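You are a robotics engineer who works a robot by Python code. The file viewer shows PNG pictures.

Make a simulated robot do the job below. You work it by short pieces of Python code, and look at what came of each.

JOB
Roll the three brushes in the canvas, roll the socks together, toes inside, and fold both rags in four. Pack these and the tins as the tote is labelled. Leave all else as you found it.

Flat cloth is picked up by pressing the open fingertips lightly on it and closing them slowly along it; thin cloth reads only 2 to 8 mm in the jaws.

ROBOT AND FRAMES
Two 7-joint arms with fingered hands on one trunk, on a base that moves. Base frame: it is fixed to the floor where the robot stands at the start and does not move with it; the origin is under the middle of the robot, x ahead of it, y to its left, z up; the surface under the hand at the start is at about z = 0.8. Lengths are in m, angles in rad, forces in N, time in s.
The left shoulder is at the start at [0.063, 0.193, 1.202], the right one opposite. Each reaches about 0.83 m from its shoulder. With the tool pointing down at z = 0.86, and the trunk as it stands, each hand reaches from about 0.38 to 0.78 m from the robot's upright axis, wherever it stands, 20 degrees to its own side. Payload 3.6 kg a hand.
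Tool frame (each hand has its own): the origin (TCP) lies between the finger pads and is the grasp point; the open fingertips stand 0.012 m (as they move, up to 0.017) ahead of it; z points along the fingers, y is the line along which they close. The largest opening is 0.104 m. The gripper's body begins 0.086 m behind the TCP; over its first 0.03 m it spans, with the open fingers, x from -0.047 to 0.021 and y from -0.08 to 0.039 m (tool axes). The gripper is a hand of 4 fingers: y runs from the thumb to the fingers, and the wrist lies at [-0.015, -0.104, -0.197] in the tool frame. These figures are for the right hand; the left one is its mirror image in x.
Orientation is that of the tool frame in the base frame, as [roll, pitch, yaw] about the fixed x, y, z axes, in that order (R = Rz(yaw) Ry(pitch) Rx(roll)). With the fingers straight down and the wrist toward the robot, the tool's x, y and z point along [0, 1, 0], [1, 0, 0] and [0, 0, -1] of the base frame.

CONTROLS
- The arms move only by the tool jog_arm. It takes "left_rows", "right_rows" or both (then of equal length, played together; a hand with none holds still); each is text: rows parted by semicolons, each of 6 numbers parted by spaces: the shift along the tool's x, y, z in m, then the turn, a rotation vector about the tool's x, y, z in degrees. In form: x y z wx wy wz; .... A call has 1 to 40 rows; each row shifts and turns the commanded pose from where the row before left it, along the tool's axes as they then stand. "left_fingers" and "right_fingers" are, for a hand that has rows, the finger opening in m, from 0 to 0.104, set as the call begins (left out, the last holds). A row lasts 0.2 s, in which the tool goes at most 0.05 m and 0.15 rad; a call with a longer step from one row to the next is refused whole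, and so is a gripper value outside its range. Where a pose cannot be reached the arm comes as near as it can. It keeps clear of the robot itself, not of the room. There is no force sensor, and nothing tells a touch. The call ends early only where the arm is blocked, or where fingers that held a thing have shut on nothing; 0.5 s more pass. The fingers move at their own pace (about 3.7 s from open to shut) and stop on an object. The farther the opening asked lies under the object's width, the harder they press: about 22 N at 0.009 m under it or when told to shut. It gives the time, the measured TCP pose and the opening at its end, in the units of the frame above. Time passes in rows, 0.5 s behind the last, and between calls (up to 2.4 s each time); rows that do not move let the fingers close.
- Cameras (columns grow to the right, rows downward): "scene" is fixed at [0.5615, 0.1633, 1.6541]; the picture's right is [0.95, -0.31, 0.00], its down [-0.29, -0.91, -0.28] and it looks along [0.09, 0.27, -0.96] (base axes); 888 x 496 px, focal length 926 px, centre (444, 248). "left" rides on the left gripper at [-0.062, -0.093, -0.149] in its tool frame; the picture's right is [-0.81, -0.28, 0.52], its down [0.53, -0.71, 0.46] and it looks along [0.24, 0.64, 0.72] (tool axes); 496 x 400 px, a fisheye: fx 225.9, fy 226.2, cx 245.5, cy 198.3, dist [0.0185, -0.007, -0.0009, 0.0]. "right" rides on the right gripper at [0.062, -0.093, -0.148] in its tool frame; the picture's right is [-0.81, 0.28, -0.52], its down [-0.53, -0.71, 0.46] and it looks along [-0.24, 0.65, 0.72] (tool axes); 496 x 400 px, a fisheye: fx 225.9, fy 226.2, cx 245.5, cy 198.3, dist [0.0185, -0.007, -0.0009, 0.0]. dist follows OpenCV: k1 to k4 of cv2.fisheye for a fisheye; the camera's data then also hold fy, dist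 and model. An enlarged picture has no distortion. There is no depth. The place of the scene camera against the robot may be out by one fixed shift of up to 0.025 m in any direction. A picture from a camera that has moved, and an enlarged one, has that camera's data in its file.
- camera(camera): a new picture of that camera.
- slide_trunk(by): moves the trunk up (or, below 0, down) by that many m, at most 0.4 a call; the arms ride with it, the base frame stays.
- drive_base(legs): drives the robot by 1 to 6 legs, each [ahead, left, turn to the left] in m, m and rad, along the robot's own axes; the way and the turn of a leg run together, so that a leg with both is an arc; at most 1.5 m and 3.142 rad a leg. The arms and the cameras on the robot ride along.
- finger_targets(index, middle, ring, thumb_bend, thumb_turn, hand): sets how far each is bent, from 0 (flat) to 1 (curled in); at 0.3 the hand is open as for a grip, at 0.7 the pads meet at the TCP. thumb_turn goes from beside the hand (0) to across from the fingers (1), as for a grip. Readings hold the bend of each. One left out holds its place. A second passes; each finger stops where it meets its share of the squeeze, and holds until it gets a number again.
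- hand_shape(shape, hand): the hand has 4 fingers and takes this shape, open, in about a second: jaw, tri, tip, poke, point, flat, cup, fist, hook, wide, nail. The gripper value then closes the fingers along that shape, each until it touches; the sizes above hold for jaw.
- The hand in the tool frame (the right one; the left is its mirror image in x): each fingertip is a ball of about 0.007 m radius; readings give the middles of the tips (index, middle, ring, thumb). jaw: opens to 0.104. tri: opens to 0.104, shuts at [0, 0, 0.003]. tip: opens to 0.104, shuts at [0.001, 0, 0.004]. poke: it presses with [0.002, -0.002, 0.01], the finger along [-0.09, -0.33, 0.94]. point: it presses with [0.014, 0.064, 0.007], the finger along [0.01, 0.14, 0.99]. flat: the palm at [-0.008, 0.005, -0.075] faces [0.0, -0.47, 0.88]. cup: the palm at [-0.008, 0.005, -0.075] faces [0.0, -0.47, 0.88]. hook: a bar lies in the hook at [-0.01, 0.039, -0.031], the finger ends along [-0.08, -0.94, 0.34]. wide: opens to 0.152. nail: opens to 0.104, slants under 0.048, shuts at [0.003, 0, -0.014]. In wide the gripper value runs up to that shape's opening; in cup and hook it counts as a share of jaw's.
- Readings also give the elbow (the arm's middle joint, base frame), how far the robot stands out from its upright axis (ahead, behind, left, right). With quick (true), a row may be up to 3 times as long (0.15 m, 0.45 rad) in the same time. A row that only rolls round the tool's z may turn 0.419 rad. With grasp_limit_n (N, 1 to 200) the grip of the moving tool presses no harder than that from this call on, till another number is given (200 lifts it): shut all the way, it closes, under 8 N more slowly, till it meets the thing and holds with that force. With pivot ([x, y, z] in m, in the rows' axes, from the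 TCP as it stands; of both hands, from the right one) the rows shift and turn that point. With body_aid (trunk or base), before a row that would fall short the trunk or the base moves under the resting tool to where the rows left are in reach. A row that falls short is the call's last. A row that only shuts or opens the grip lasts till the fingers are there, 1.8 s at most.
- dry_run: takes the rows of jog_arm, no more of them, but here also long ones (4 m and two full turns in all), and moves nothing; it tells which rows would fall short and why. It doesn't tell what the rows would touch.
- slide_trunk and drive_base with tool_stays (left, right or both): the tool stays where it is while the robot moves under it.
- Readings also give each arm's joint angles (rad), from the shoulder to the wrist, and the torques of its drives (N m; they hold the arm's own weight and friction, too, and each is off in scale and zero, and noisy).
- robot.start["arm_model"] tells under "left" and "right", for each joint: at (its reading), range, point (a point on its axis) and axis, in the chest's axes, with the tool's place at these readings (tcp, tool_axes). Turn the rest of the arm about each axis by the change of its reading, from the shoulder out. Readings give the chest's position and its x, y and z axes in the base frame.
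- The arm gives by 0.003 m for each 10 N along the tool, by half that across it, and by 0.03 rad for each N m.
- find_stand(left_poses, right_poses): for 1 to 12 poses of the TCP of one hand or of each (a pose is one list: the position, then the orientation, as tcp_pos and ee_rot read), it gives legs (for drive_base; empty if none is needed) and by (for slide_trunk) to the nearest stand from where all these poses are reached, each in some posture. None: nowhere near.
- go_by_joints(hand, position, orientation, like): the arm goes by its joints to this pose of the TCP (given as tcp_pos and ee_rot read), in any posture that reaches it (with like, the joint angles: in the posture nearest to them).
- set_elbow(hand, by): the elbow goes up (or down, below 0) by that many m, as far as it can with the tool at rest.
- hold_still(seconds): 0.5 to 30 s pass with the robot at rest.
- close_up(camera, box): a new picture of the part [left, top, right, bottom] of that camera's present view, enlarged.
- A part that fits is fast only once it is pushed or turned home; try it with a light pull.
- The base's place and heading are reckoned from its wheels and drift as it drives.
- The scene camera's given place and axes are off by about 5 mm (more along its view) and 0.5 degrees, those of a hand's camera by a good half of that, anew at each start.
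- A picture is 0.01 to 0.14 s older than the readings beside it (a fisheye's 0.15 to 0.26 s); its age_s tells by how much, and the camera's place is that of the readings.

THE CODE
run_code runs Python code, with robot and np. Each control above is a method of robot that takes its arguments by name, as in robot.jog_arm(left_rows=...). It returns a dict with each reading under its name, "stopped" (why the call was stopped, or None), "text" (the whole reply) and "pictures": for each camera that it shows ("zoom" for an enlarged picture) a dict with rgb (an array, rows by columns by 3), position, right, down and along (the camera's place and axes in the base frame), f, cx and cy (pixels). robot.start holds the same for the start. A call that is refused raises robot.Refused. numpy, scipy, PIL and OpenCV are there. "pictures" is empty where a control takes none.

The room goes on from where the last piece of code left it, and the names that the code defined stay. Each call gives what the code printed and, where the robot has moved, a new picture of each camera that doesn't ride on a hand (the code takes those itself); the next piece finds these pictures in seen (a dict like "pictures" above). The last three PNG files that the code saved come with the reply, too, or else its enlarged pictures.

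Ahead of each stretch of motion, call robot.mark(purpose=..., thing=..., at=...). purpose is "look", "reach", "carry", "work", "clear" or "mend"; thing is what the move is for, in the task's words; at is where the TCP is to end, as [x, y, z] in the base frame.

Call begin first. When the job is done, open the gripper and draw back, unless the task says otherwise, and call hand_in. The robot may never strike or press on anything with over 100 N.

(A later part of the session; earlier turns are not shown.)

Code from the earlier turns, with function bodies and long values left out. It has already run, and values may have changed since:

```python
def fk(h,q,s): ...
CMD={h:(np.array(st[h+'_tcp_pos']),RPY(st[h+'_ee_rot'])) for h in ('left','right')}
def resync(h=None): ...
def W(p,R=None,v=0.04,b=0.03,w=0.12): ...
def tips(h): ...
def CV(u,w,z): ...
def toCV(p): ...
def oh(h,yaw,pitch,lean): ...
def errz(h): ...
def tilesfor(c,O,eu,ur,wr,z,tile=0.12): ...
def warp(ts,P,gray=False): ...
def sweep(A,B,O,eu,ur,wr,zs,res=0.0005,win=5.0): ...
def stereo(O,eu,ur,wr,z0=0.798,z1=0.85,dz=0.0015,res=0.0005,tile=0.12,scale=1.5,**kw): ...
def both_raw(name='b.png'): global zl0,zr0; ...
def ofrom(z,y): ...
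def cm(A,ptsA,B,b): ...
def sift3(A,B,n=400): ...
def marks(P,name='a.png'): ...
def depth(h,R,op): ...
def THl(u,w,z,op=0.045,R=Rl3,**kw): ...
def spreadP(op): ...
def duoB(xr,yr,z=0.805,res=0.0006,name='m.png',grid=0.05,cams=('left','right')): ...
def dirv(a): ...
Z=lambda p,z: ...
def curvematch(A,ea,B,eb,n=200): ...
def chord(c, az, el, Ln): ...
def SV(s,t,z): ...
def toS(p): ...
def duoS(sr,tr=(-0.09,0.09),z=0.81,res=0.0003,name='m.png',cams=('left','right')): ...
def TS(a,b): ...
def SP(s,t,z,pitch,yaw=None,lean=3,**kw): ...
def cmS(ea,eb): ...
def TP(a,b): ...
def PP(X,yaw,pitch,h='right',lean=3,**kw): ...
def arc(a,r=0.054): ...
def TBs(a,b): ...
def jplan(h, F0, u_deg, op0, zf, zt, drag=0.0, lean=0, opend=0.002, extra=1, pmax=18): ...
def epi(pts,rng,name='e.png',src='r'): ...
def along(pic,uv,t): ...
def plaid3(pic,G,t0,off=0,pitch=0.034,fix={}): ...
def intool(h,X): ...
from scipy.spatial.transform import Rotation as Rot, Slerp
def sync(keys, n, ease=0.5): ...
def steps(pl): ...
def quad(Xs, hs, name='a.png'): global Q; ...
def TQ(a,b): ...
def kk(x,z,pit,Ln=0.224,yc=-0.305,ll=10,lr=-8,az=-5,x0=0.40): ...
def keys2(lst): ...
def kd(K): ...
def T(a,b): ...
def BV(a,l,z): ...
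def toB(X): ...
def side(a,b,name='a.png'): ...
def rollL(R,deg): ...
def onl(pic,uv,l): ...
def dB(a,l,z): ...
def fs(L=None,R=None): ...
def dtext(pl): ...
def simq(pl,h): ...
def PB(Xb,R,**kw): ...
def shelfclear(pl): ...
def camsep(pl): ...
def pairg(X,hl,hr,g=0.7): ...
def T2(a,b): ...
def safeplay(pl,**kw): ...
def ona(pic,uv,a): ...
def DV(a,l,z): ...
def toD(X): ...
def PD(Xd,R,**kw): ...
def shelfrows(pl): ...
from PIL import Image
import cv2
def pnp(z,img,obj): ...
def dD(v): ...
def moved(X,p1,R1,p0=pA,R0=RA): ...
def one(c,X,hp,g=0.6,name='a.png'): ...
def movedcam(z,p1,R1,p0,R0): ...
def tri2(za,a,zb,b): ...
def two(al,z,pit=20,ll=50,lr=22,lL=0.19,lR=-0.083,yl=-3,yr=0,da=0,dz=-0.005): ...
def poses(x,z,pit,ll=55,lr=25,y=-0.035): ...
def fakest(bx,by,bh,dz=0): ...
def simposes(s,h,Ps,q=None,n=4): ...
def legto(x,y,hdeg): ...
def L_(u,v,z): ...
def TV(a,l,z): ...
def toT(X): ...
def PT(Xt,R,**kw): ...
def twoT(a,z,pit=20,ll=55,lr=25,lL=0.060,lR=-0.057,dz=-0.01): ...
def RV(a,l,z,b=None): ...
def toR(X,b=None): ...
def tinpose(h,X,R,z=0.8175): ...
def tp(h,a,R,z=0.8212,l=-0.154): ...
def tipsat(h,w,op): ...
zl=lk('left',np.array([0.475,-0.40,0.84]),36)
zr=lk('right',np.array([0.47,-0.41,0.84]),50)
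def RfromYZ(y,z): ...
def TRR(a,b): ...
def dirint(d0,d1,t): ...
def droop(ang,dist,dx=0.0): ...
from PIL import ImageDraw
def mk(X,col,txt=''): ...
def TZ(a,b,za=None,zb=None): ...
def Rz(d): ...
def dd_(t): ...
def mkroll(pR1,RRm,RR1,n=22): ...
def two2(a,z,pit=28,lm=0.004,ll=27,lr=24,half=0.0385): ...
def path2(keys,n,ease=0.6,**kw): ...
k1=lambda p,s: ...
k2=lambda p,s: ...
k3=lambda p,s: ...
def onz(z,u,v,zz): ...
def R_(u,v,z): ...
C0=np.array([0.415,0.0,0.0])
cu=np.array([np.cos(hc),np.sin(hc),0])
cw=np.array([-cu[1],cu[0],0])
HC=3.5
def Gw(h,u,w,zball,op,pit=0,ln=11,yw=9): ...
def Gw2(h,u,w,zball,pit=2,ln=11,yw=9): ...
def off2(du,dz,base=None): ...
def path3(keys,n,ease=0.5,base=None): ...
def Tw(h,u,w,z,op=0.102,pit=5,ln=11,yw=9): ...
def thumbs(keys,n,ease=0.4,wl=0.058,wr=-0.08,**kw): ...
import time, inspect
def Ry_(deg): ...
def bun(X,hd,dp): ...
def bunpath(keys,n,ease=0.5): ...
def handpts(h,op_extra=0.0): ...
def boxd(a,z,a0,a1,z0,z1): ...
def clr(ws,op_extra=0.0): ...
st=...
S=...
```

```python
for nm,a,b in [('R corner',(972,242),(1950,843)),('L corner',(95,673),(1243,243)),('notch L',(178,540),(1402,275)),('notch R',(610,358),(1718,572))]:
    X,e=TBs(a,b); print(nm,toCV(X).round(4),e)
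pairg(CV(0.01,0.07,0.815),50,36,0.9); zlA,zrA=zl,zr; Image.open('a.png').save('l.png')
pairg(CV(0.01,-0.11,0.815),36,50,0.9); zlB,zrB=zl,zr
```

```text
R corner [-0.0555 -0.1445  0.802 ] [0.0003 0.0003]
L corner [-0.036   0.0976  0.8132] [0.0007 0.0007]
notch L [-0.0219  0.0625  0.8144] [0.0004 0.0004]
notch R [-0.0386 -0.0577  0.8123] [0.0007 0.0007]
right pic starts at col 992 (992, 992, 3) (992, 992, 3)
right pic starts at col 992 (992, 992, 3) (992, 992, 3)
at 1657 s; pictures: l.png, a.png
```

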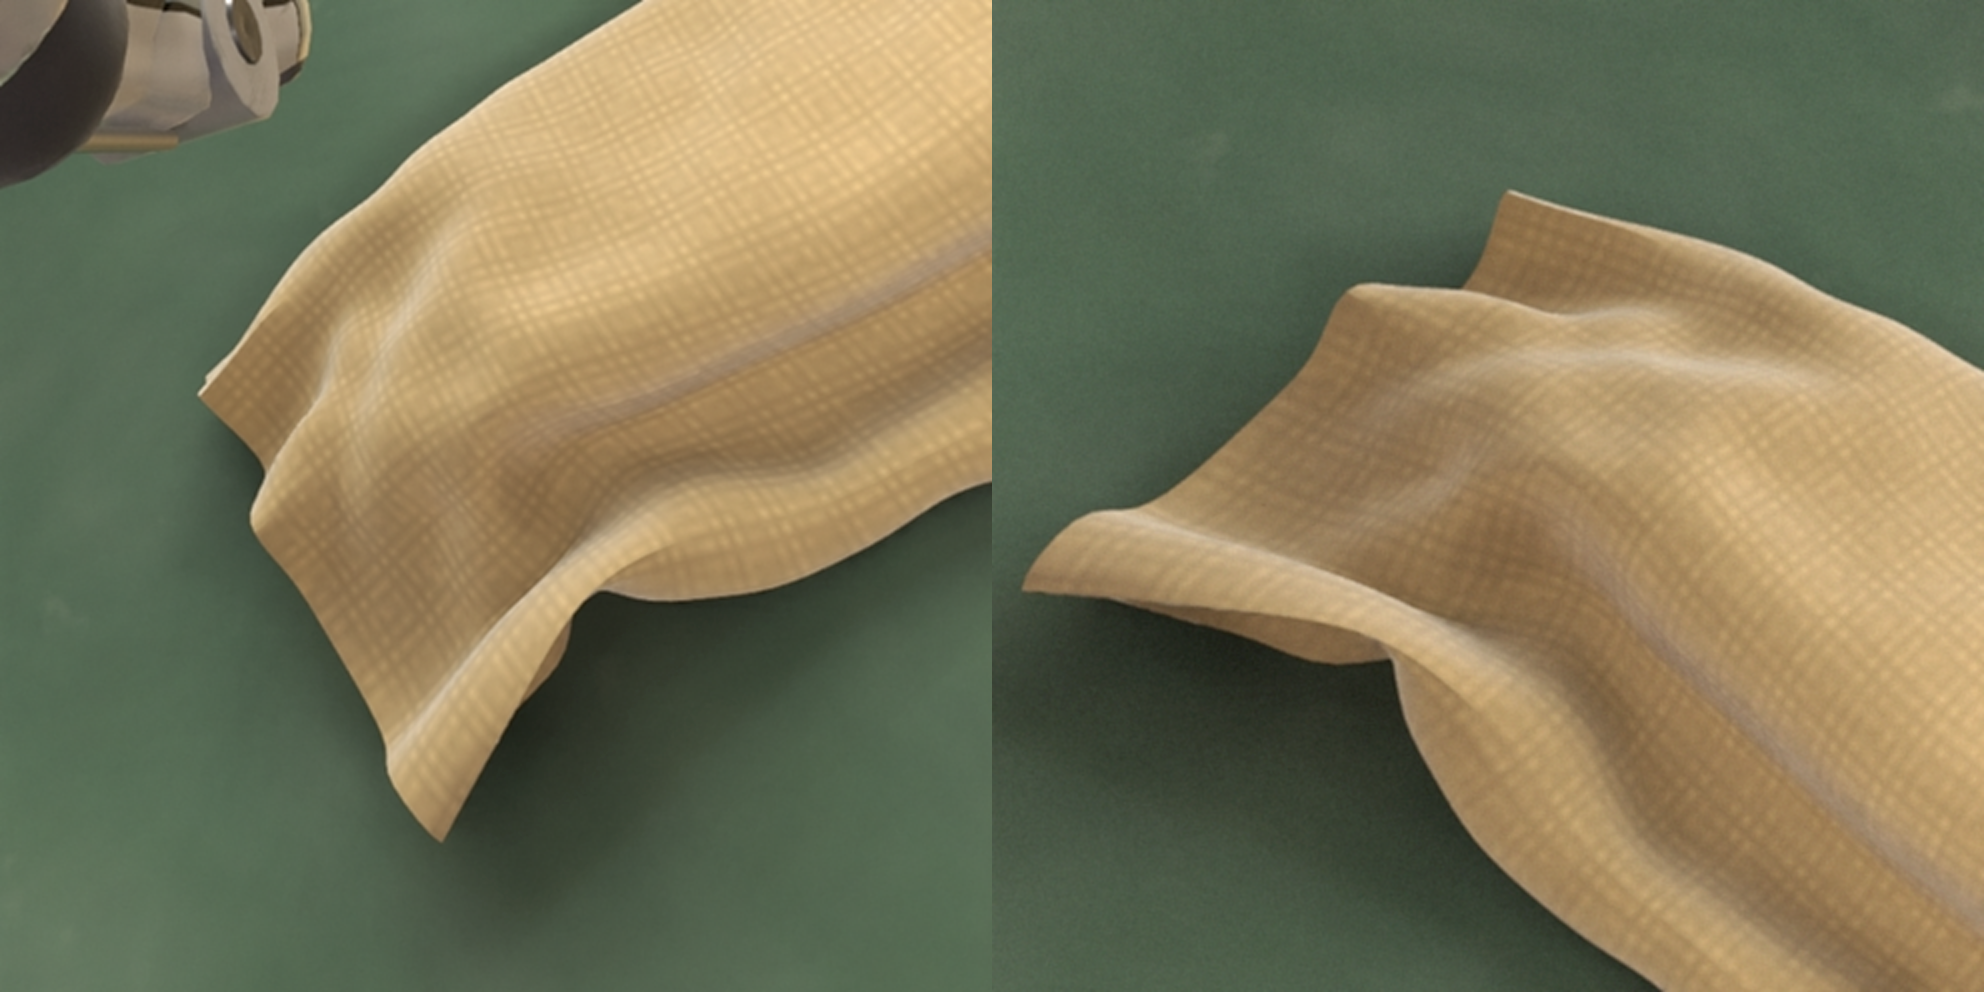

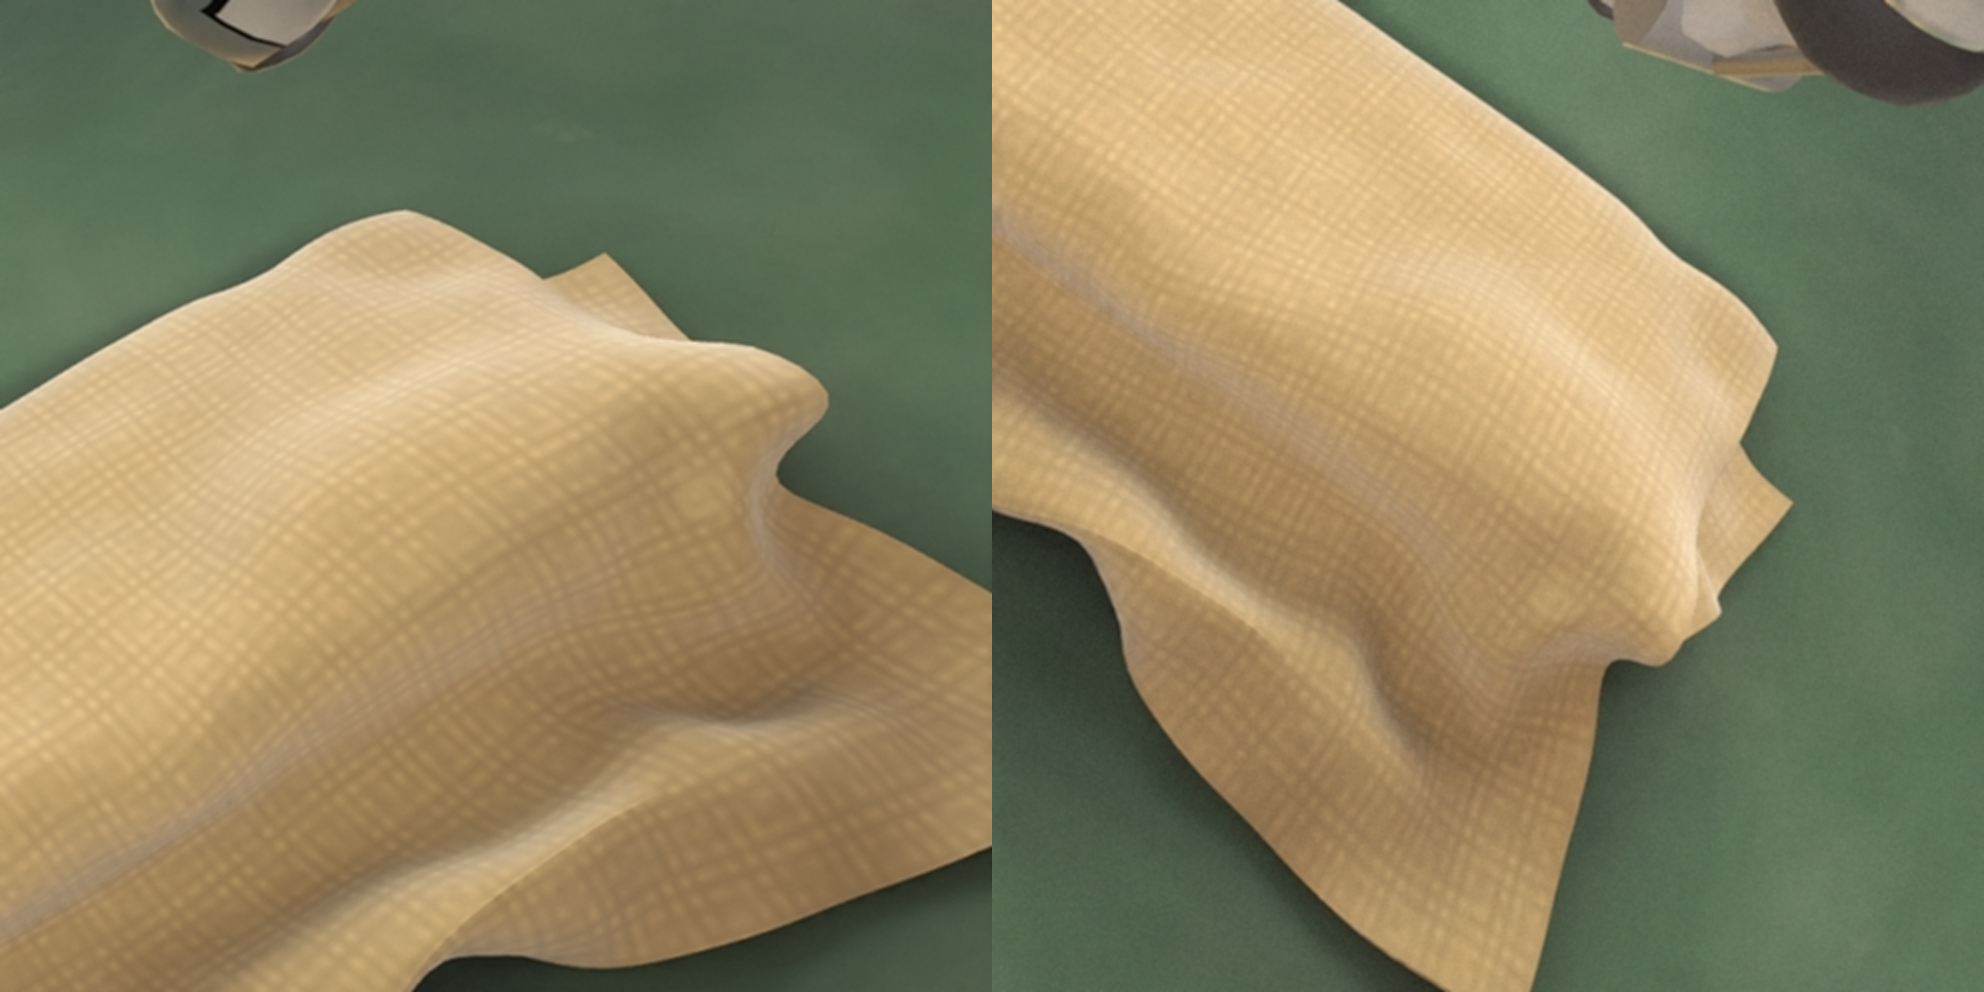

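```python
zl,zr=zlA,zrA
for nm,a,b in [('far corner',(200,393),(1510,192)),('mid peak',(255,518),(1355,290)),('tail corner',(440,840),(1025,590)),('knob',(545,320),(1700,480)),('knob2',(430,260),(1760,370)),('dent',(510,490),(1520,520))]:
    X,e=TBs(a,b); print(nm,toCV(X).round(4),e)
zl,zr=zlB,zrB
for nm,a,b in [('far peak',(405,210),(1776,347)),('flap corner',(605,255),(1791,503)),('near peak',(826,400),(1665,660)),('valley',(778,480),(1605,668)),('ridge end',(640,710),(1350,635))]:
    X,e=TBs(a,b); print(nm,toCV(X).round(4),e)
```

```text
far corner [0.0333 0.1073 0.8192] [0.0005 0.0005]
mid peak [0.0092 0.1049 0.821 ] [0.0001 0.0001]
tail corner [-0.0356  0.0982  0.8112] [0.0004 0.0004]
knob [0.0055 0.0482 0.8338] [0.0011 0.0011]
knob2 [0.0297 0.0608 0.8219] [0.0007 0.0007]
dent [-0.0027  0.0671  0.8146] [0.002 0.002]
far peak [ 0.0485 -0.1511  0.8057] [0.0004 0.0004]
flap corner [ 0.0277 -0.1642  0.8004] [0.0005 0.0005]
near peak [-0.0156 -0.1413  0.8254] [0.0005 0.0005]
valley [-0.0145 -0.1378  0.8103] [0.0003 0.0003]
ridge end [-0.0285 -0.0995  0.8105] [0.0005 0.0005]
at 1657 s; pictures: none, as the robot has not moved
```

```python
def xsec(ws,ur=(-0.06,0.07),zr_=(0.798,0.85),step=0.0007,half=(0.004,0.009),res=0.0003,tile=0.05,name='x.png',angs=np.arange(-60,81,14),tilt=0.0):
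    us=np.arange(ur[0],ur[1],step); zs=np.arange(zr_[1],zr_[0],-step); rows=[]; out={}
    G=lambda a,s: cv2.GaussianBlur(a,(0,0),s)
    for w0 in ws:
        wr=(w0-0.012,w0+0.012)
        A=tilesfor('left',C0,cu,ur,wr,zr_,tile); B=tilesfor('right',C0,cu,ur,wr,zr_,tile)
        best=np.full((len(zs),len(us)),-1.0)
        U,Z=np.meshgrid(us,zs); uc,zc=np.mean(ur),np.mean(zr_)
        for an in angs:
            c,s=np.cos(np.radians(an)),np.sin(np.radians(an))
            S_=(U-uc)*c+(Z-zc)*s; N_=-(U-uc)*s+(Z-zc)*c
            ss=np.arange(S_.min()-0.004,S_.max()+0.004,res); ns=np.arange(N_.min(),N_.max()+step,step); wv=np.arange(-half[1],half[1],res)
            SS,WW=np.meshgrid(ss,wv,indexing='ij'); M=np.zeros((len(ns),len(ss)),np.float32)
            for i,n in enumerate(ns):
                uu=uc+SS*c-n*s; zz=zc+SS*s+n*c+WW*tilt
                P=C0*[1,1,0]+uu[...,None]*cu+(w0+WW)[...,None]*cw+zz[...,None]*np.array([0,0,1.])
                a,oa=warp(A,P); b,ob=warp(B,P)
                ga=np.log(a.sum(-1)+20).astype(np.float32); gb=np.log(b.sum(-1)+20).astype(np.float32)
                ga=G(ga,0.8)-G(ga,4); gb=G(gb,0.8)-G(gb,4)
                ga=ga/np.sqrt(G(ga*ga,4)+2e-5); gb=gb/np.sqrt(G(gb*gb,4)+2e-5)
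                ok=((oa&ob)&(a[...,0]>a[...,1]*1.05)&(b[...,0]>b[...,1]*1.05)).astype(np.float32)
                f=lambda x: cv2.GaussianBlur(x.mean(1).reshape(-1,1),(0,0),half[0]/res/1.5).ravel()
                M[i]=f(ga*gb*ok)/np.sqrt(f(ga*ga)*f(gb*gb)+1e-6)
            best=np.maximum(best,cv2.remap(M,((S_-ss[0])/res).astype(np.float32),((N_-ns[0])/step).astype(np.float32),cv2.INTER_LINEAR))
        out[w0]=best
        im=cv2.applyColorMap((np.clip((best-0.15)/0.6,0,1)*255).astype(np.uint8),cv2.COLORMAP_INFERNO)[...,::-1]
        k=4; im=Image.fromarray(np.ascontiguousarray(im)).resize((len(us)*k,len(zs)*k),Image.BILINEAR); d=ImageDraw.Draw(im)
        for u in np.arange(np.ceil(ur[0]*100)/100,ur[1],0.01):
            x=(u-us[0])/step*k; d.line([x,0,x,im.size[1]],fill=(0,120,160)); d.text((x+2,2),f'{u*1000:.0f}',fill=(0,255,255))
        for z in np.arange(0.80,zr_[1],0.01):
            y=(zs[0]-z)/step*k; d.line([0,y,im.size[0],y],fill=(0,120,160)); d.text((2,y-11),f'{z:.2f}',fill=(255,255,0))
        d.text((60,16),f'w={w0}',fill=(255,255,255)); rows.append(np.array(im))
    if len(rows)%2: rows.append(rows[0]*0)
    Image.fromarray(np.vstack([np.hstack(rows[i:i+2]) for i in range(0,len(rows),2)])).save(name); return out
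t0=time.time(); X_=xsec([0.04,0.0,-0.04,-0.08]); print(time.time()-t0)
```

```text
147.22449445724487
at 1657 s; pictures: x.png
```

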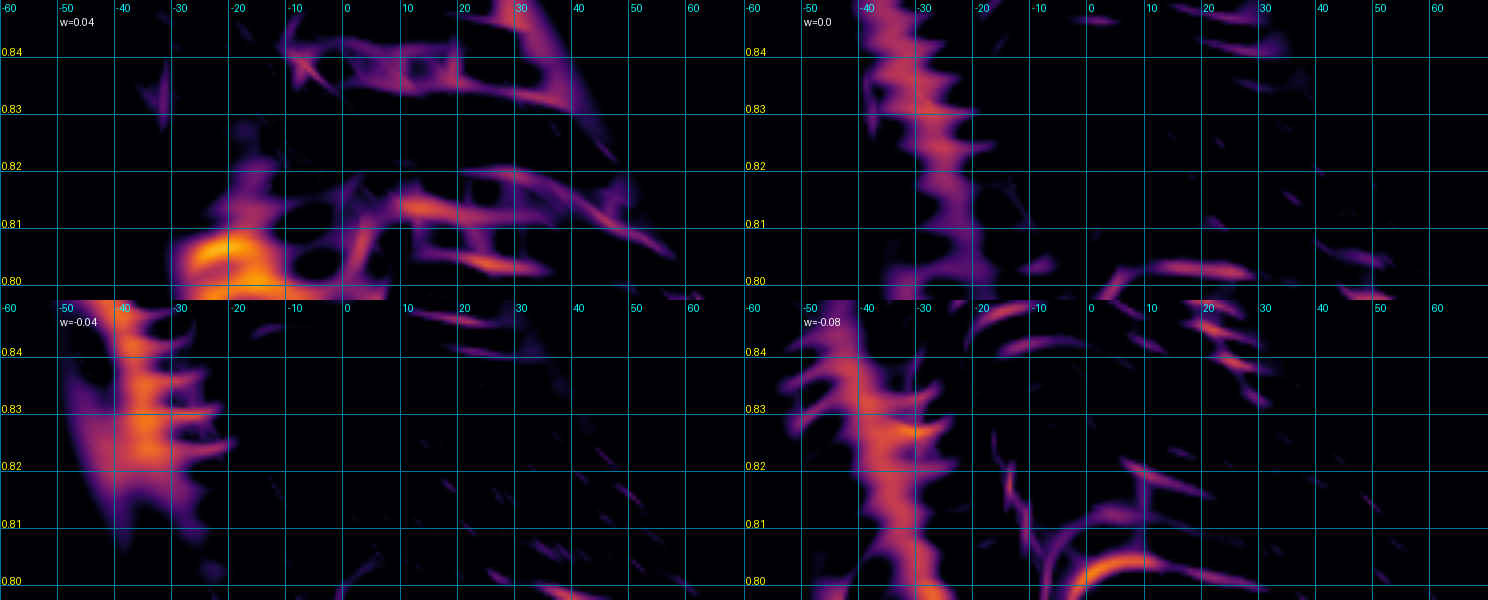

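```python
G=lambda a,s: cv2.GaussianBlur(a,(0,0),s)
def hp_(a):
    g=np.log(a.sum(-1)+20).astype(np.float32); g=G(g,0.8)-G(g,4); return g/np.sqrt(G(g*g,4)+2e-5)
def offs(u0,w0,an=0,hu=0.006,hw=0.015,zs=np.arange(0.815,0.852,0.0004),res=0.0003):
    A=tilesfor('left',C0,cu,(u0-0.012,u0+0.012),(w0-0.02,w0+0.02),(0.81,0.855),0.05); B=tilesfor('right',C0,cu,(u0-0.012,u0+0.012),(w0-0.02,w0+0.02),(0.81,0.855),0.05)
    S_,W_=np.meshgrid(np.arange(-hu-0.003,hu+0.003,res),np.arange(-hw,hw,res),indexing='ij'); k=int(0.003/res); out=[]
    for an in (-20,-10,0,10,20,30):
      for z in zs:
        P=C0*[1,1,0]+(u0+S_*np.cos(np.radians(an)))[...,None]*cu+(w0+W_)[...,None]*cw+(z+S_*np.sin(np.radians(an)))[...,None]*np.array([0,0,1.])
        a=hp_(warp(A,P)[0]); b=hp_(warp(B,P)[0])
        m=cv2.matchTemplate(a,b[k:-k],cv2.TM_CCORR_NORMED).ravel(); i=m.argmax(); out.append((round(float(m[i]),2),round(z,4),an,round((i-k)*res*1000,1)))
    return sorted(out,reverse=True)[:6]
for u0,w0 in ((0.012,0.0),(0.012,-0.05),(0.012,-0.09)): print(u0,w0,offs(u0,w0))
```

```text
0.012 0.0 [(0.87, np.float64(0.8266), -10, np.float64(-1.2)), (0.86, np.float64(0.827), -10, np.float64(-1.2)), (0.85, np.float64(0.8266), 0, np.float64(-1.2)), (0.84, np.float64(0.827), 0, np.float64(-1.2)), (0.82, np.float64(0.8262), -10, np.float64(-1.2)), (0.81, np.float64(0.8262), 0, np.float64(-1.2))]
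0.012 -0.05 [(0.93, np.float64(0.8246), -10, np.float64(-1.2)), (0.92, np.float64(0.8242), -10, np.float64(-1.2)), (0.86, np.float64(0.825), -10, np.float64(-1.2)), (0.84, np.float64(0.8246), 0, np.float64(-1.2)), (0.83, np.float64(0.8238), -10, np.float64(-1.2)), (0.81, np.float64(0.825), 0, np.float64(-1.2))]
0.012 -0.09 [(0.62, np.float64(0.827), -20, np.float64(-1.5)), (0.6, np.float64(0.8274), -20, np.float64(-1.5)), (0.6, np.float64(0.8266), -20, np.float64(-1.5)), (0.54, np.float64(0.8278), -20, np.float64(-1.5)), (0.53, np.float64(0.8262), -20, np.float64(-1.5)), (0.52, np.float64(0.8478), -10, np.float64(2.7))]
at 1657 s; pictures: 5393_zoom.png, 5395_zoom.png, 5397_zoom.png
```

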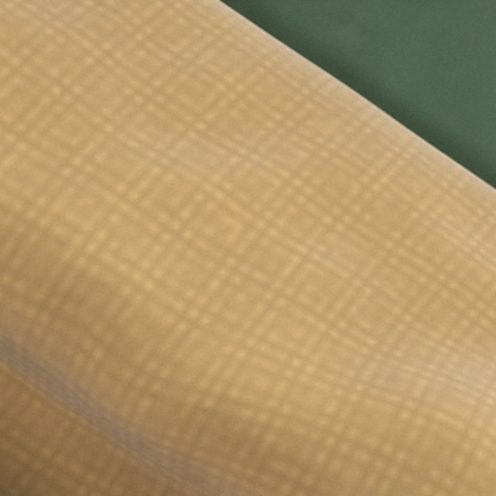

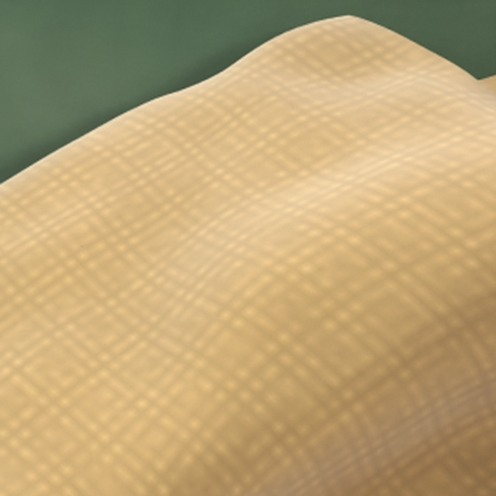

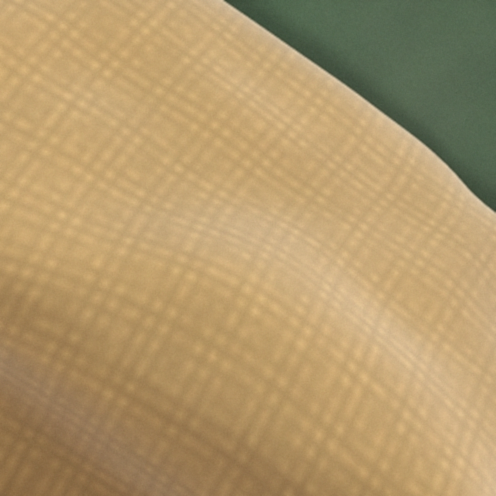

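```python
EPI=-0.0012
src=inspect.getsource(xsec).replace("a,oa=warp(A,P); b,ob=warp(B,P)","a,oa=warp(A,P+EPI/2*ev); b,ob=warp(B,P-EPI/2*ev)").replace("G=lambda a,s:","ev=cu*0.72+np.array([0,0,0.45]); G=lambda a,s:")
exec(src)
src2=inspect.getsource(sweep).replace("a,oa=warp(A,P); b,ob=warp(B,P)","a,oa=warp(A,P+EPI/2*eu); b,ob=warp(B,P-EPI/2*eu)")
exec(src2)
t0=time.time(); X_=xsec([0.04,0.0,-0.045,-0.09],ur=(-0.05,0.06),zr_=(0.798,0.842),angs=np.arange(-40,81,20),half=(0.003,0.008)); print(time.time()-t0)
S=stereo(C0,cu,(-0.06,0.065),(-0.165,0.115),0.798,0.842,0.0007,res=0.0004,tile=0.06,scale=2,thr=0.35,grid=0.01,stack='v')
```

```text
50.683661460876465
at 1657 s; pictures: x.png, h.png
```

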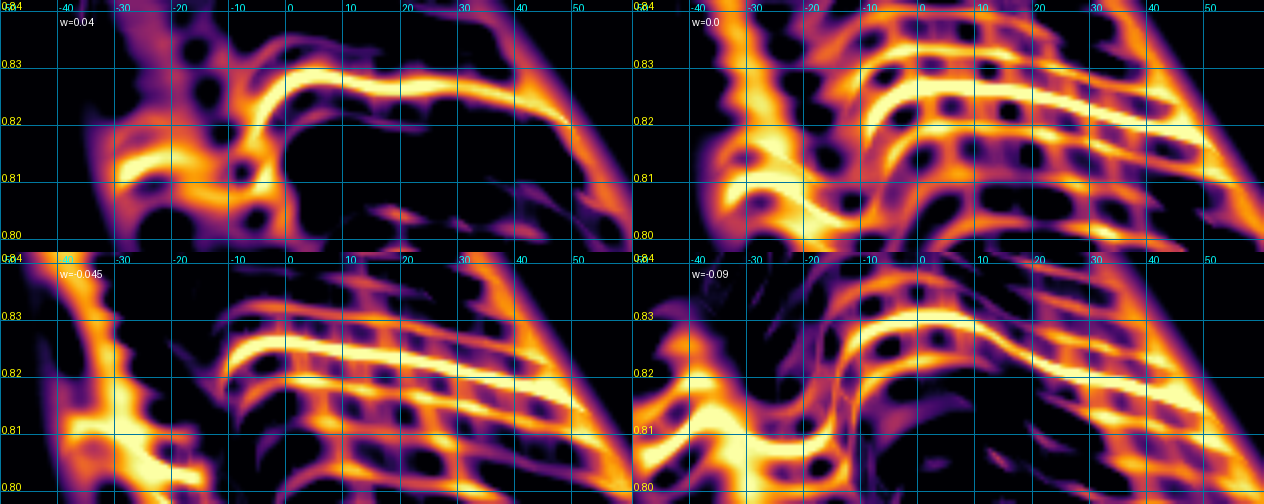

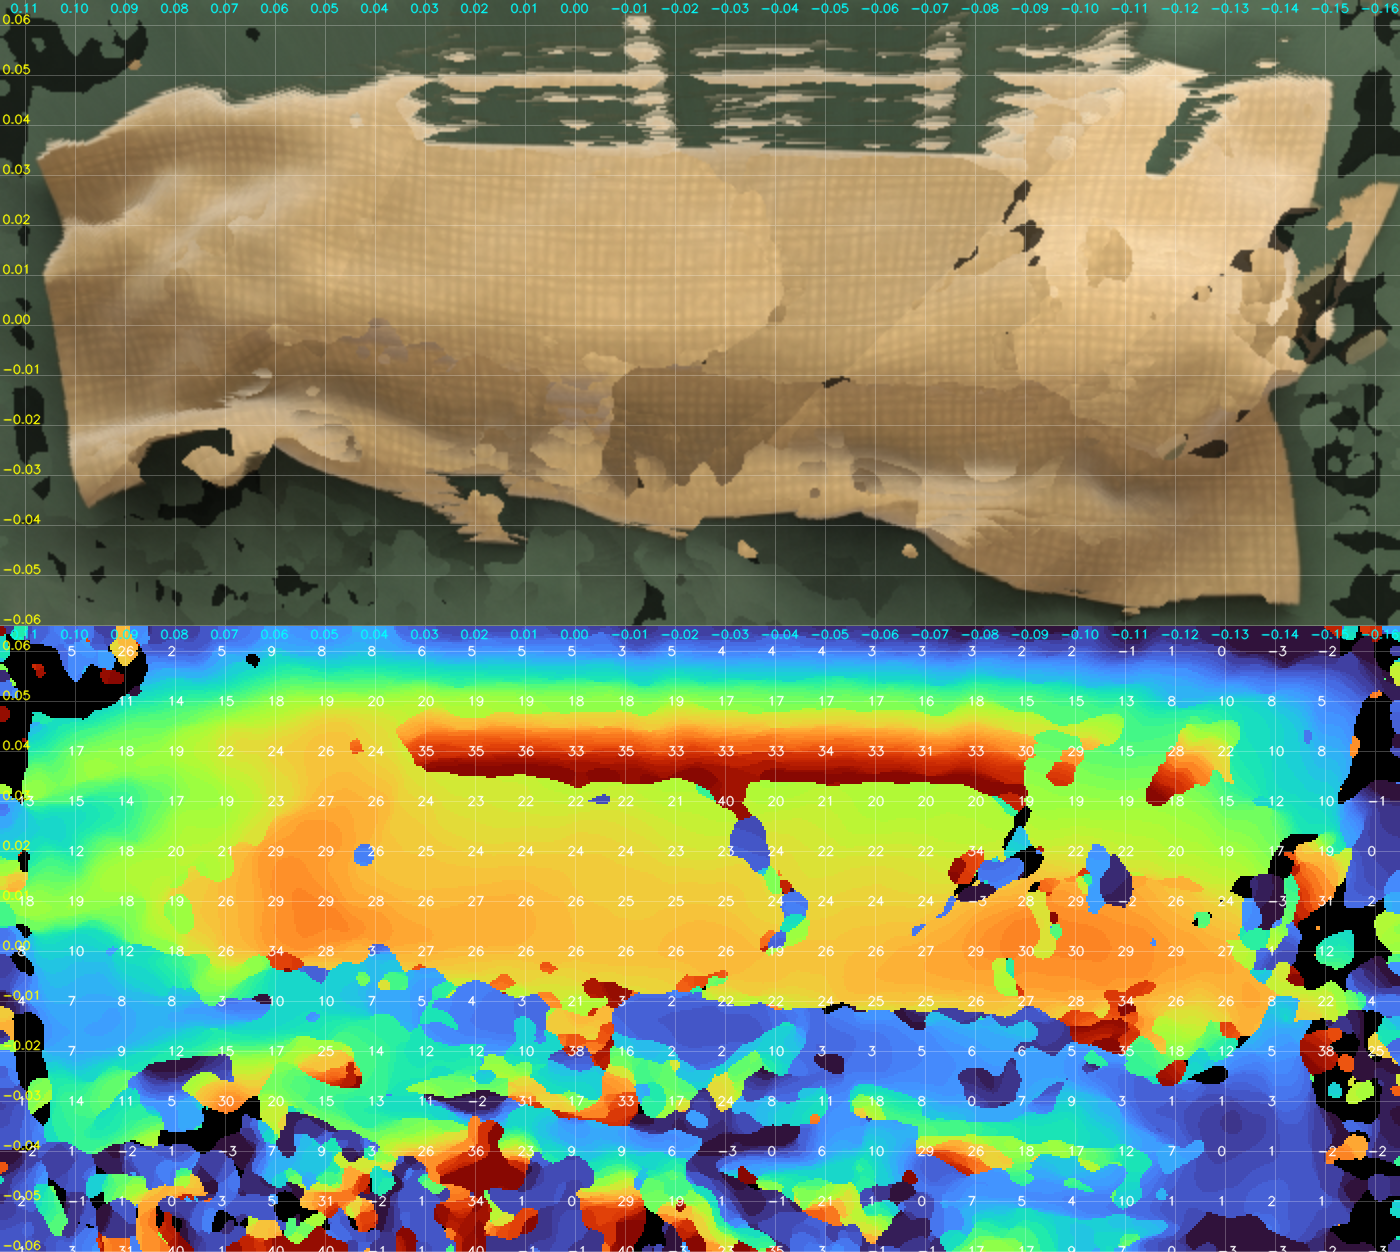

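```python
def Rb(h,pit,tilt=0,yaw=0,hd=None):
    # tool frame with x along the bundle axis; tilt>0: right end up; yaw>0 inward
    hd=HB if hd is None else hd
    R0=np.array([[0,1,0],[1,0,0],[0,0,-1.]]).T
    Y=Rz(yaw if h=='right' else -yaw)
    return Rz(hd)@Rot.from_euler('x',-tilt,degrees=True).as_matrix()@Y@Ry_(-pit)@R0
HB=HC-2.5
print(Rb('left',0).round(2)); print(oh('left',HB,0,11).round(2)); print(Rb('left',0,11).round(2)); print(Rb('left',45,13).round(2))
def byThumb(X,R,op): return W(np.array(X)-R@np.array([0,-(op/2+0.0075),0.0025]),R)
A0=byThumb(CV(-0.075,-0.012,0.8135),Rb('left',45,13,4),0.078)
A1=byThumb(CV(0.018,-0.012,0.8115),Rb('left',45,13,4),0.078)
RL0=Tw('right',-0.022,-0.086,0.8112,op=0.078,pit=1.2)
print(A0,RL0)
for nm,w in (('A0',A0),('A1',A1)):
    print(nm,simposes(st,'left',[(w['p'],w['R'])],n=10).round(2), 'cam',toCV(w['p']+w['R']@np.array([-0.062,-0.093,-0.149])).round(3),'wrist',toCV(w['p']+w['R']@np.array([0.015,-0.104,-0.197])).round(3))
print(robot.start['arm_model']['left'].keys() if isinstance(robot.start['arm_model']['left'],dict) else '')
print([j['range'] for j in robot.start['arm_model']['left']['joints']] if 'joints' in robot.start['arm_model']['left'] else robot.start['arm_model']['left'])
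```

```text
[[-0.02  1.    0.  ]
 [ 1.    0.02  0.  ]
 [ 0.    0.   -1.  ]]
[[-0.02  1.    0.  ]
 [ 0.98  0.02 -0.19]
 [-0.19  0.   -0.98]]
[[-0.02  1.    0.  ]
 [ 0.98  0.02 -0.19]
 [-0.19  0.   -0.98]]
[[-0.02  0.7   0.71]
 [ 0.97  0.17 -0.15]
 [-0.22  0.69 -0.69]]
{'p': array([ 0.37180553, -0.01033599,  0.84774841]), 'R': array([[ 0.05278217,  0.7033396 ,  0.70889171],
       [ 0.97306593,  0.12329709, -0.19478329],
       [-0.22440308,  0.70007945, -0.67788791]]), 'v': 0.04, 'b': 0.03, 'w': 0.12} {'p': array([ 0.44373209, -0.07759726,  0.81462735]), 'R': array([[-0.21636429,  0.97608189, -0.02122828],
       [ 0.95749381,  0.21639215,  0.19073555],
       [ 0.19076715,  0.02094242, -0.9814119 ]]), 'v': 0.04, 'b': 0.03, 'w': 0.12}
A0 [[ 0.45  0.29 -0.81  2.23 -0.92 -0.9   1.18  0.01  0.  ]] cam [-0.22  -0.04   0.898] wrist [-0.253  0.045  0.905]
A1 [[ 0.64  0.18 -0.67  1.99 -0.72 -0.78  1.09  0.    0.  ]] cam [-0.127 -0.04   0.896] wrist [-0.16   0.045  0.903]
dict_keys(['at', 'range', 'point', 'axis', 'slides', 'tcp', 'tool_axes'])
{'at': [0.50143, 0.94998, 0.44907, 2.15025, 1.02625, -1.66679, 0.23562], 'range': [[-1.15192, 2.96706], [-0.40143, 2.56563], [-2.56563, 2.56563], [0.03491, 2.51327], [-2.86234, 2.86234], [-2.00713, 2.00713], [-3.00197, 3.00197]], 'point': [[0.02, 0.1246, 0.0], [0.02, 0.1926, 0.0], [0.0462, 0.2687, -0.0477], [0.1253, 0.4538, -0.1375], [0.1758, 0.4561, -0.0551], [0.2474, 0.4102, 0.1213], [0.2961, 0.4101, 0.0957]], 'axis': [[0.0, -1.0, 0.0], [0.8769, 0.0, 0.4807], [-0.2796, -0.8134, 0.5101], [0.7329, -0.524, -0.4339], [-0.3659, 0.2341, -0.9007], [-0.1111, -0.9719, -0.2075], [-0.8847, 0.0015, 0.4662]], 'slides': [False, False, False, False, False, False, False], 'tcp': [0.4259, 0.3949, -0.0127], 'tool_axes': [[0.0023, 1.0, 0.001], [0.9048, -0.0025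, 0.4259], [0.4259, -0.0001, -0.9048]]}
at 1657 s; pictures: none, as the robot has not moved
```

```python
resync()
A0=byThumb(CV(-0.068,-0.012,0.8145),Rb('left',45,13,4),0.078)
Am=W(A0['p']+[0,0.02,0.05],Rb('left',36,12,6))
RL0=Tw('right',-0.024,-0.086,0.8112,op=0.074,pit=1.2,yw=7)
Rm=W(RL0['p']+[0,0,0.06],oh('right',HC+8,6,11)); Rm2=W(RL0['p']+[-0.001,0,0.022],RL0['R'])
pl=sync({'left':[Am,W(A0['p']+[0,0.003,0.012],A0['R']),A0],'right':[Rm,Rm2,RL0]},20,ease=0.6)
steps(pl); print(camsep(pl)); print(dtext(pl))
q=simposes(st,'left',[(Am['p'],Am['R']),(A0['p'],A0['R'])],n=8)[-1,:7]; f=fk('left',q,st); print([np.round(toCV(x),3) for x in f[2]] if len(np.shape(f[2]))==2 else f[2])
print([toCV(t).round(4).tolist() for t in tipsat('right',RL0,0.074)])
```

```text
left max step 0.0133 max rot 0.073
right max step 0.011 max rot 0.029
dist [0.122 0.119 0.117 0.115 0.114 0.114 0.113 0.109 0.106 0.102 0.1   0.098 0.097 0.097 0.097 0.097 0.098 0.098 0.099 0.099]
0.08746386402625109
['every row is in reach']
[array([-0.423,  0.125,  1.13 ]), array([-0.422,  0.193,  1.13 ]), array([-0.428,  0.22 ,  1.04 ]), array([-0.421,  0.261,  0.824]), array([-0.358,  0.188,  0.832]), array([-0.246,  0.045,  0.906]), array([-0.192,  0.038,  0.899])]
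[[0.0636, -0.069, 0.8127], [0.0657, -0.0856, 0.8095], [0.0678, -0.1029, 0.8102], [-0.024, -0.0859, 0.8107]]
at 1657 s; pictures: scene
```

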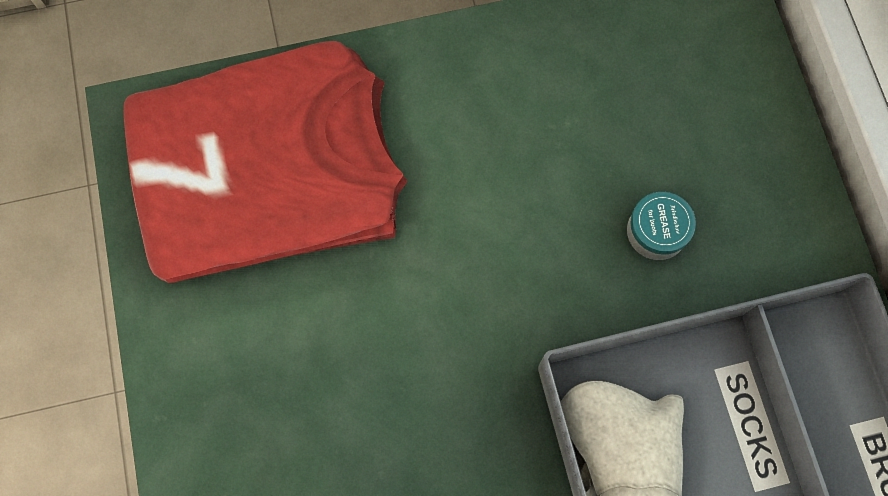

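```python
robot.mark(purpose='mend',thing='canvas roll with the brushes',at=RL0['p'].tolist())
if safeplay(pl,lf=0.078,rf=0.074,grasp_limit_n=20):
    for h in ('left','right'): print([toCV(t).round(4).tolist() for t in tips(h)])
    print(toCV(st['left_elbow']))
    pairg(CV(0.0,-0.03,0.82),125,125,0.7)
```

```text
left: p=[ 0.3788 -0.0095  0.8488] err=[0.  0.4 0.1]mm 0.3deg open=0.0764 q=[ 0.48  0.29 -0.81  2.22 -0.9  -0.91  1.18]
right: p=[ 0.4406 -0.0799  0.8146] err=[ 0.5 -0.2  0. ]mm 0.1deg open=0.075 q=[ 1.22  0.68 -0.89  2.02  0.56 -1.29  0.95]
t 1661.0 stopped None chest [-0.025, -0.0263, 1.1398] base [-0.0833, -0.0304, 0.05]
[[-0.0019, -0.0098, 0.8802], [0.0003, 0.0059, 0.8764], [-0.0001, 0.0231, 0.8745], [-0.068, -0.0117, 0.8142]]
[[0.0632, -0.0697, 0.8113], [0.0657, -0.0863, 0.8098], [0.069, -0.1025, 0.8098], [-0.0242, -0.0859, 0.8102]]
[-0.41878305  0.26205488  0.824     ]
right pic starts at col 992 (992, 992, 3) (992, 992, 3)
at 1662 s; pictures: scene, a.png
```

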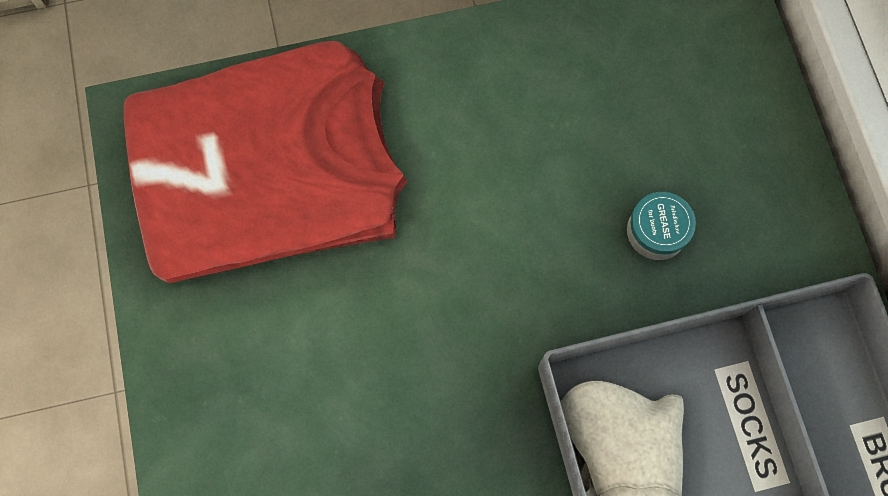

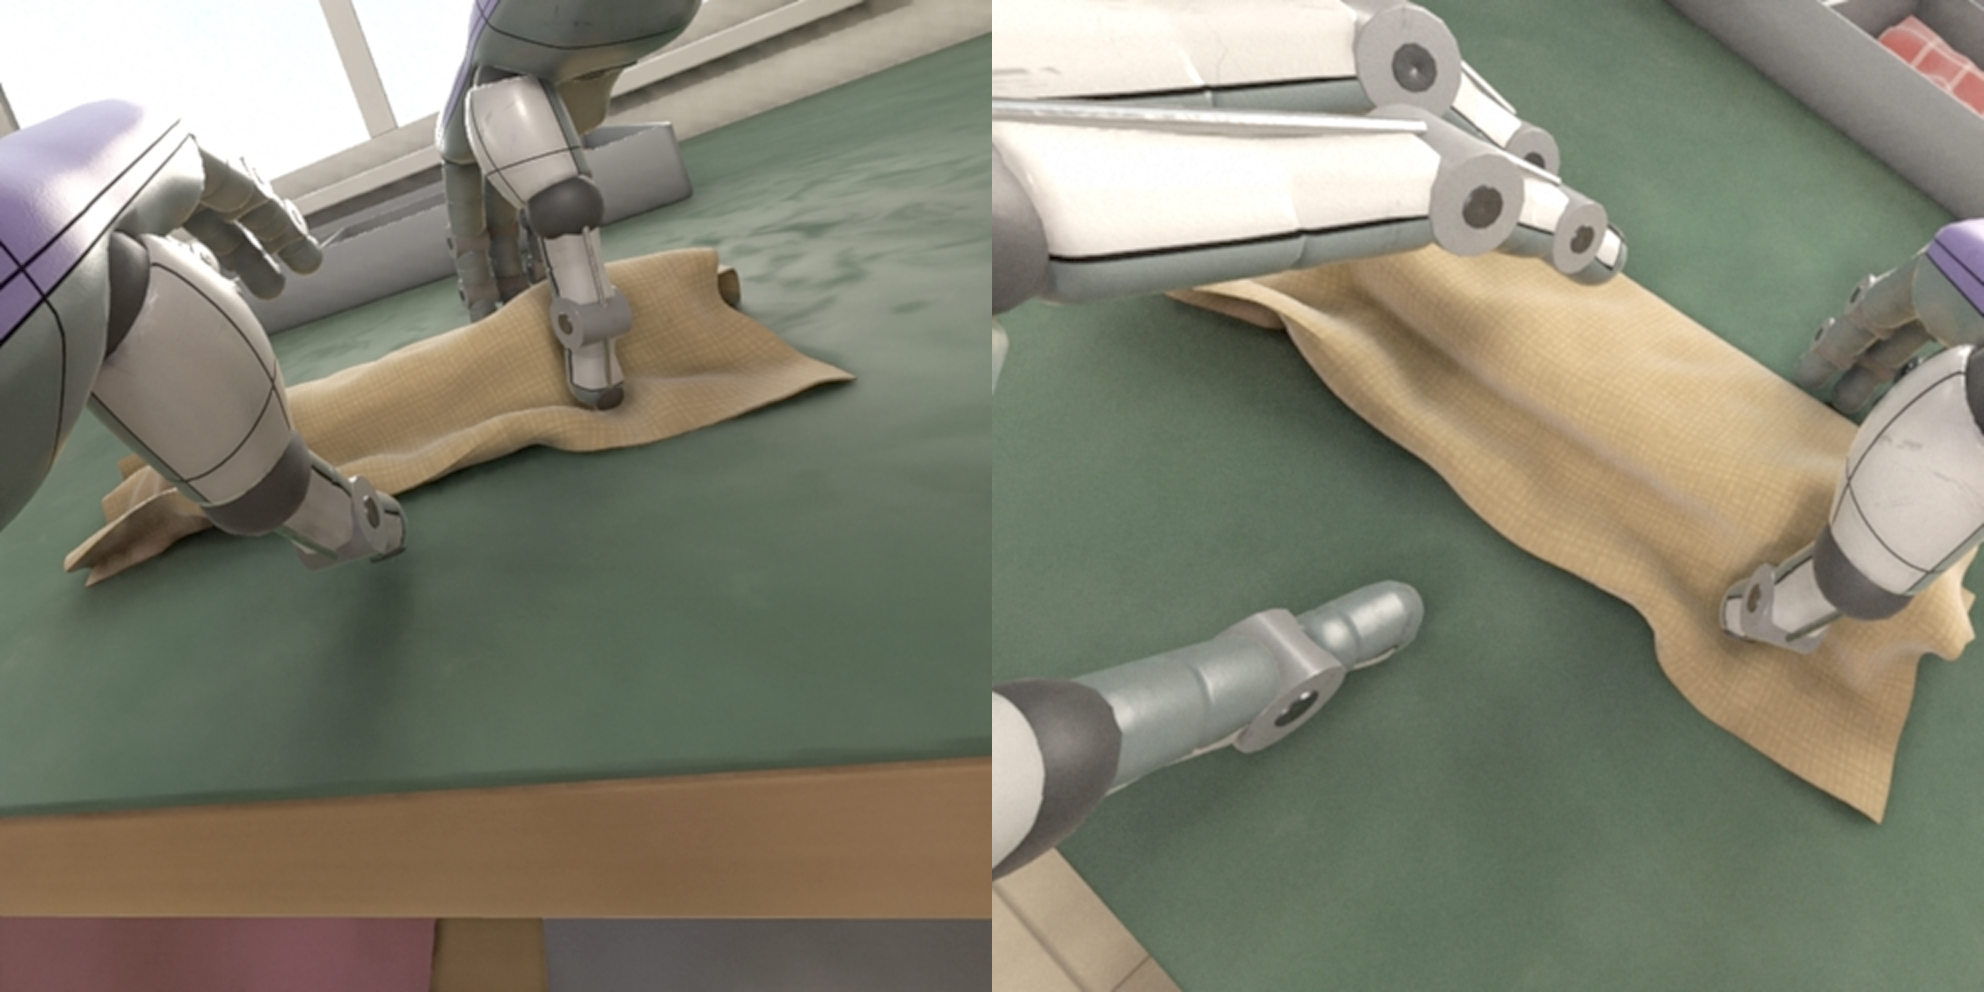

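```python
pR,RR=CMD['right']
g=W(pR-0.009*cu+[0,0,0.0002],RR)
pl=sync({'right':[g]},11,ease=0.1); pl['right']+= [pl['right'][-1]]*3
robot.mark(purpose='work',thing='canvas roll with the brushes',at=(g['p']+[0,0,0.035]).tolist())
ok=safeplay(pl,rf=0.008,grasp_limit_n=4)
print([toCV(t).round(4).tolist() for t in tips('right')])
PIV=CV(0.018,0.058,0.805); ub=Rz(HB)@np.array([1.,0,0])
def tilted(w,deg):
    M=Rot.from_rotvec(-np.radians(deg)*ub).as_matrix(); return W(PIV+M@(w['p']-PIV),M@w['R'])
print(toCV(tilted(g,14)['p']))
if ok and 0.038<st['right_opening']<0.056:
    pl=sync({'right':[tilted(g,2.0),tilted(g,7),tilted(g,14)]},15,ease=0.3)
    if safeplay(pl):
        print([toCV(t).round(4).tolist() for t in tips('right')])
pairg(CV(0.0,-0.03,0.83),125,125,0.7)
```

```text
left: p=[ 0.3788 -0.0095  0.8489] err=[0.  0.4 0.2]mm 0.3deg open=0.0764 q=[ 0.48  0.29 -0.81  2.22 -0.9  -0.91  1.18]
right: p=[ 0.4316 -0.0804  0.8146] err=[ 0.5 -0.2 -0.2]mm 0.1deg open=0.0433 q=[ 1.2   0.69 -0.89  2.05  0.55 -1.3   0.97]
t 1665.7 stopped None chest [-0.025, -0.0262, 1.1398] base [-0.0833, -0.0304, 0.05]
[[0.0389, -0.071, 0.8121], [0.0368, -0.0891, 0.808], [0.0364, -0.1059, 0.8094], [-0.0237, -0.0836, 0.8112]]
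[ 0.01144939 -0.07456107  0.84817601]
left: p=[ 0.379  -0.0093  0.8492] err=[0.2 0.6 0.5]mm 0.2deg open=0.0766 q=[ 0.48  0.29 -0.81  2.22 -0.9  -0.91  1.18]
right: p=[ 0.4313 -0.0741  0.8475] err=[ 0.3 -0.4 -0.7]mm 0.2deg open=0.0401 q=[ 1.38  0.56 -0.98  2.05  0.5  -1.64  0.93]
t 1669.4 stopped None chest [-0.0249, -0.0262, 1.1398] base [-0.0833, -0.0304, 0.05]
[[0.037, -0.066, 0.842], [0.0354, -0.0835, 0.8438], [0.0339, -0.0993, 0.8472], [-0.0199, -0.0781, 0.8448]]
right pic starts at col 992 (992, 992, 3) (992, 992, 3)
at 1670 s; pictures: scene, a.png
```

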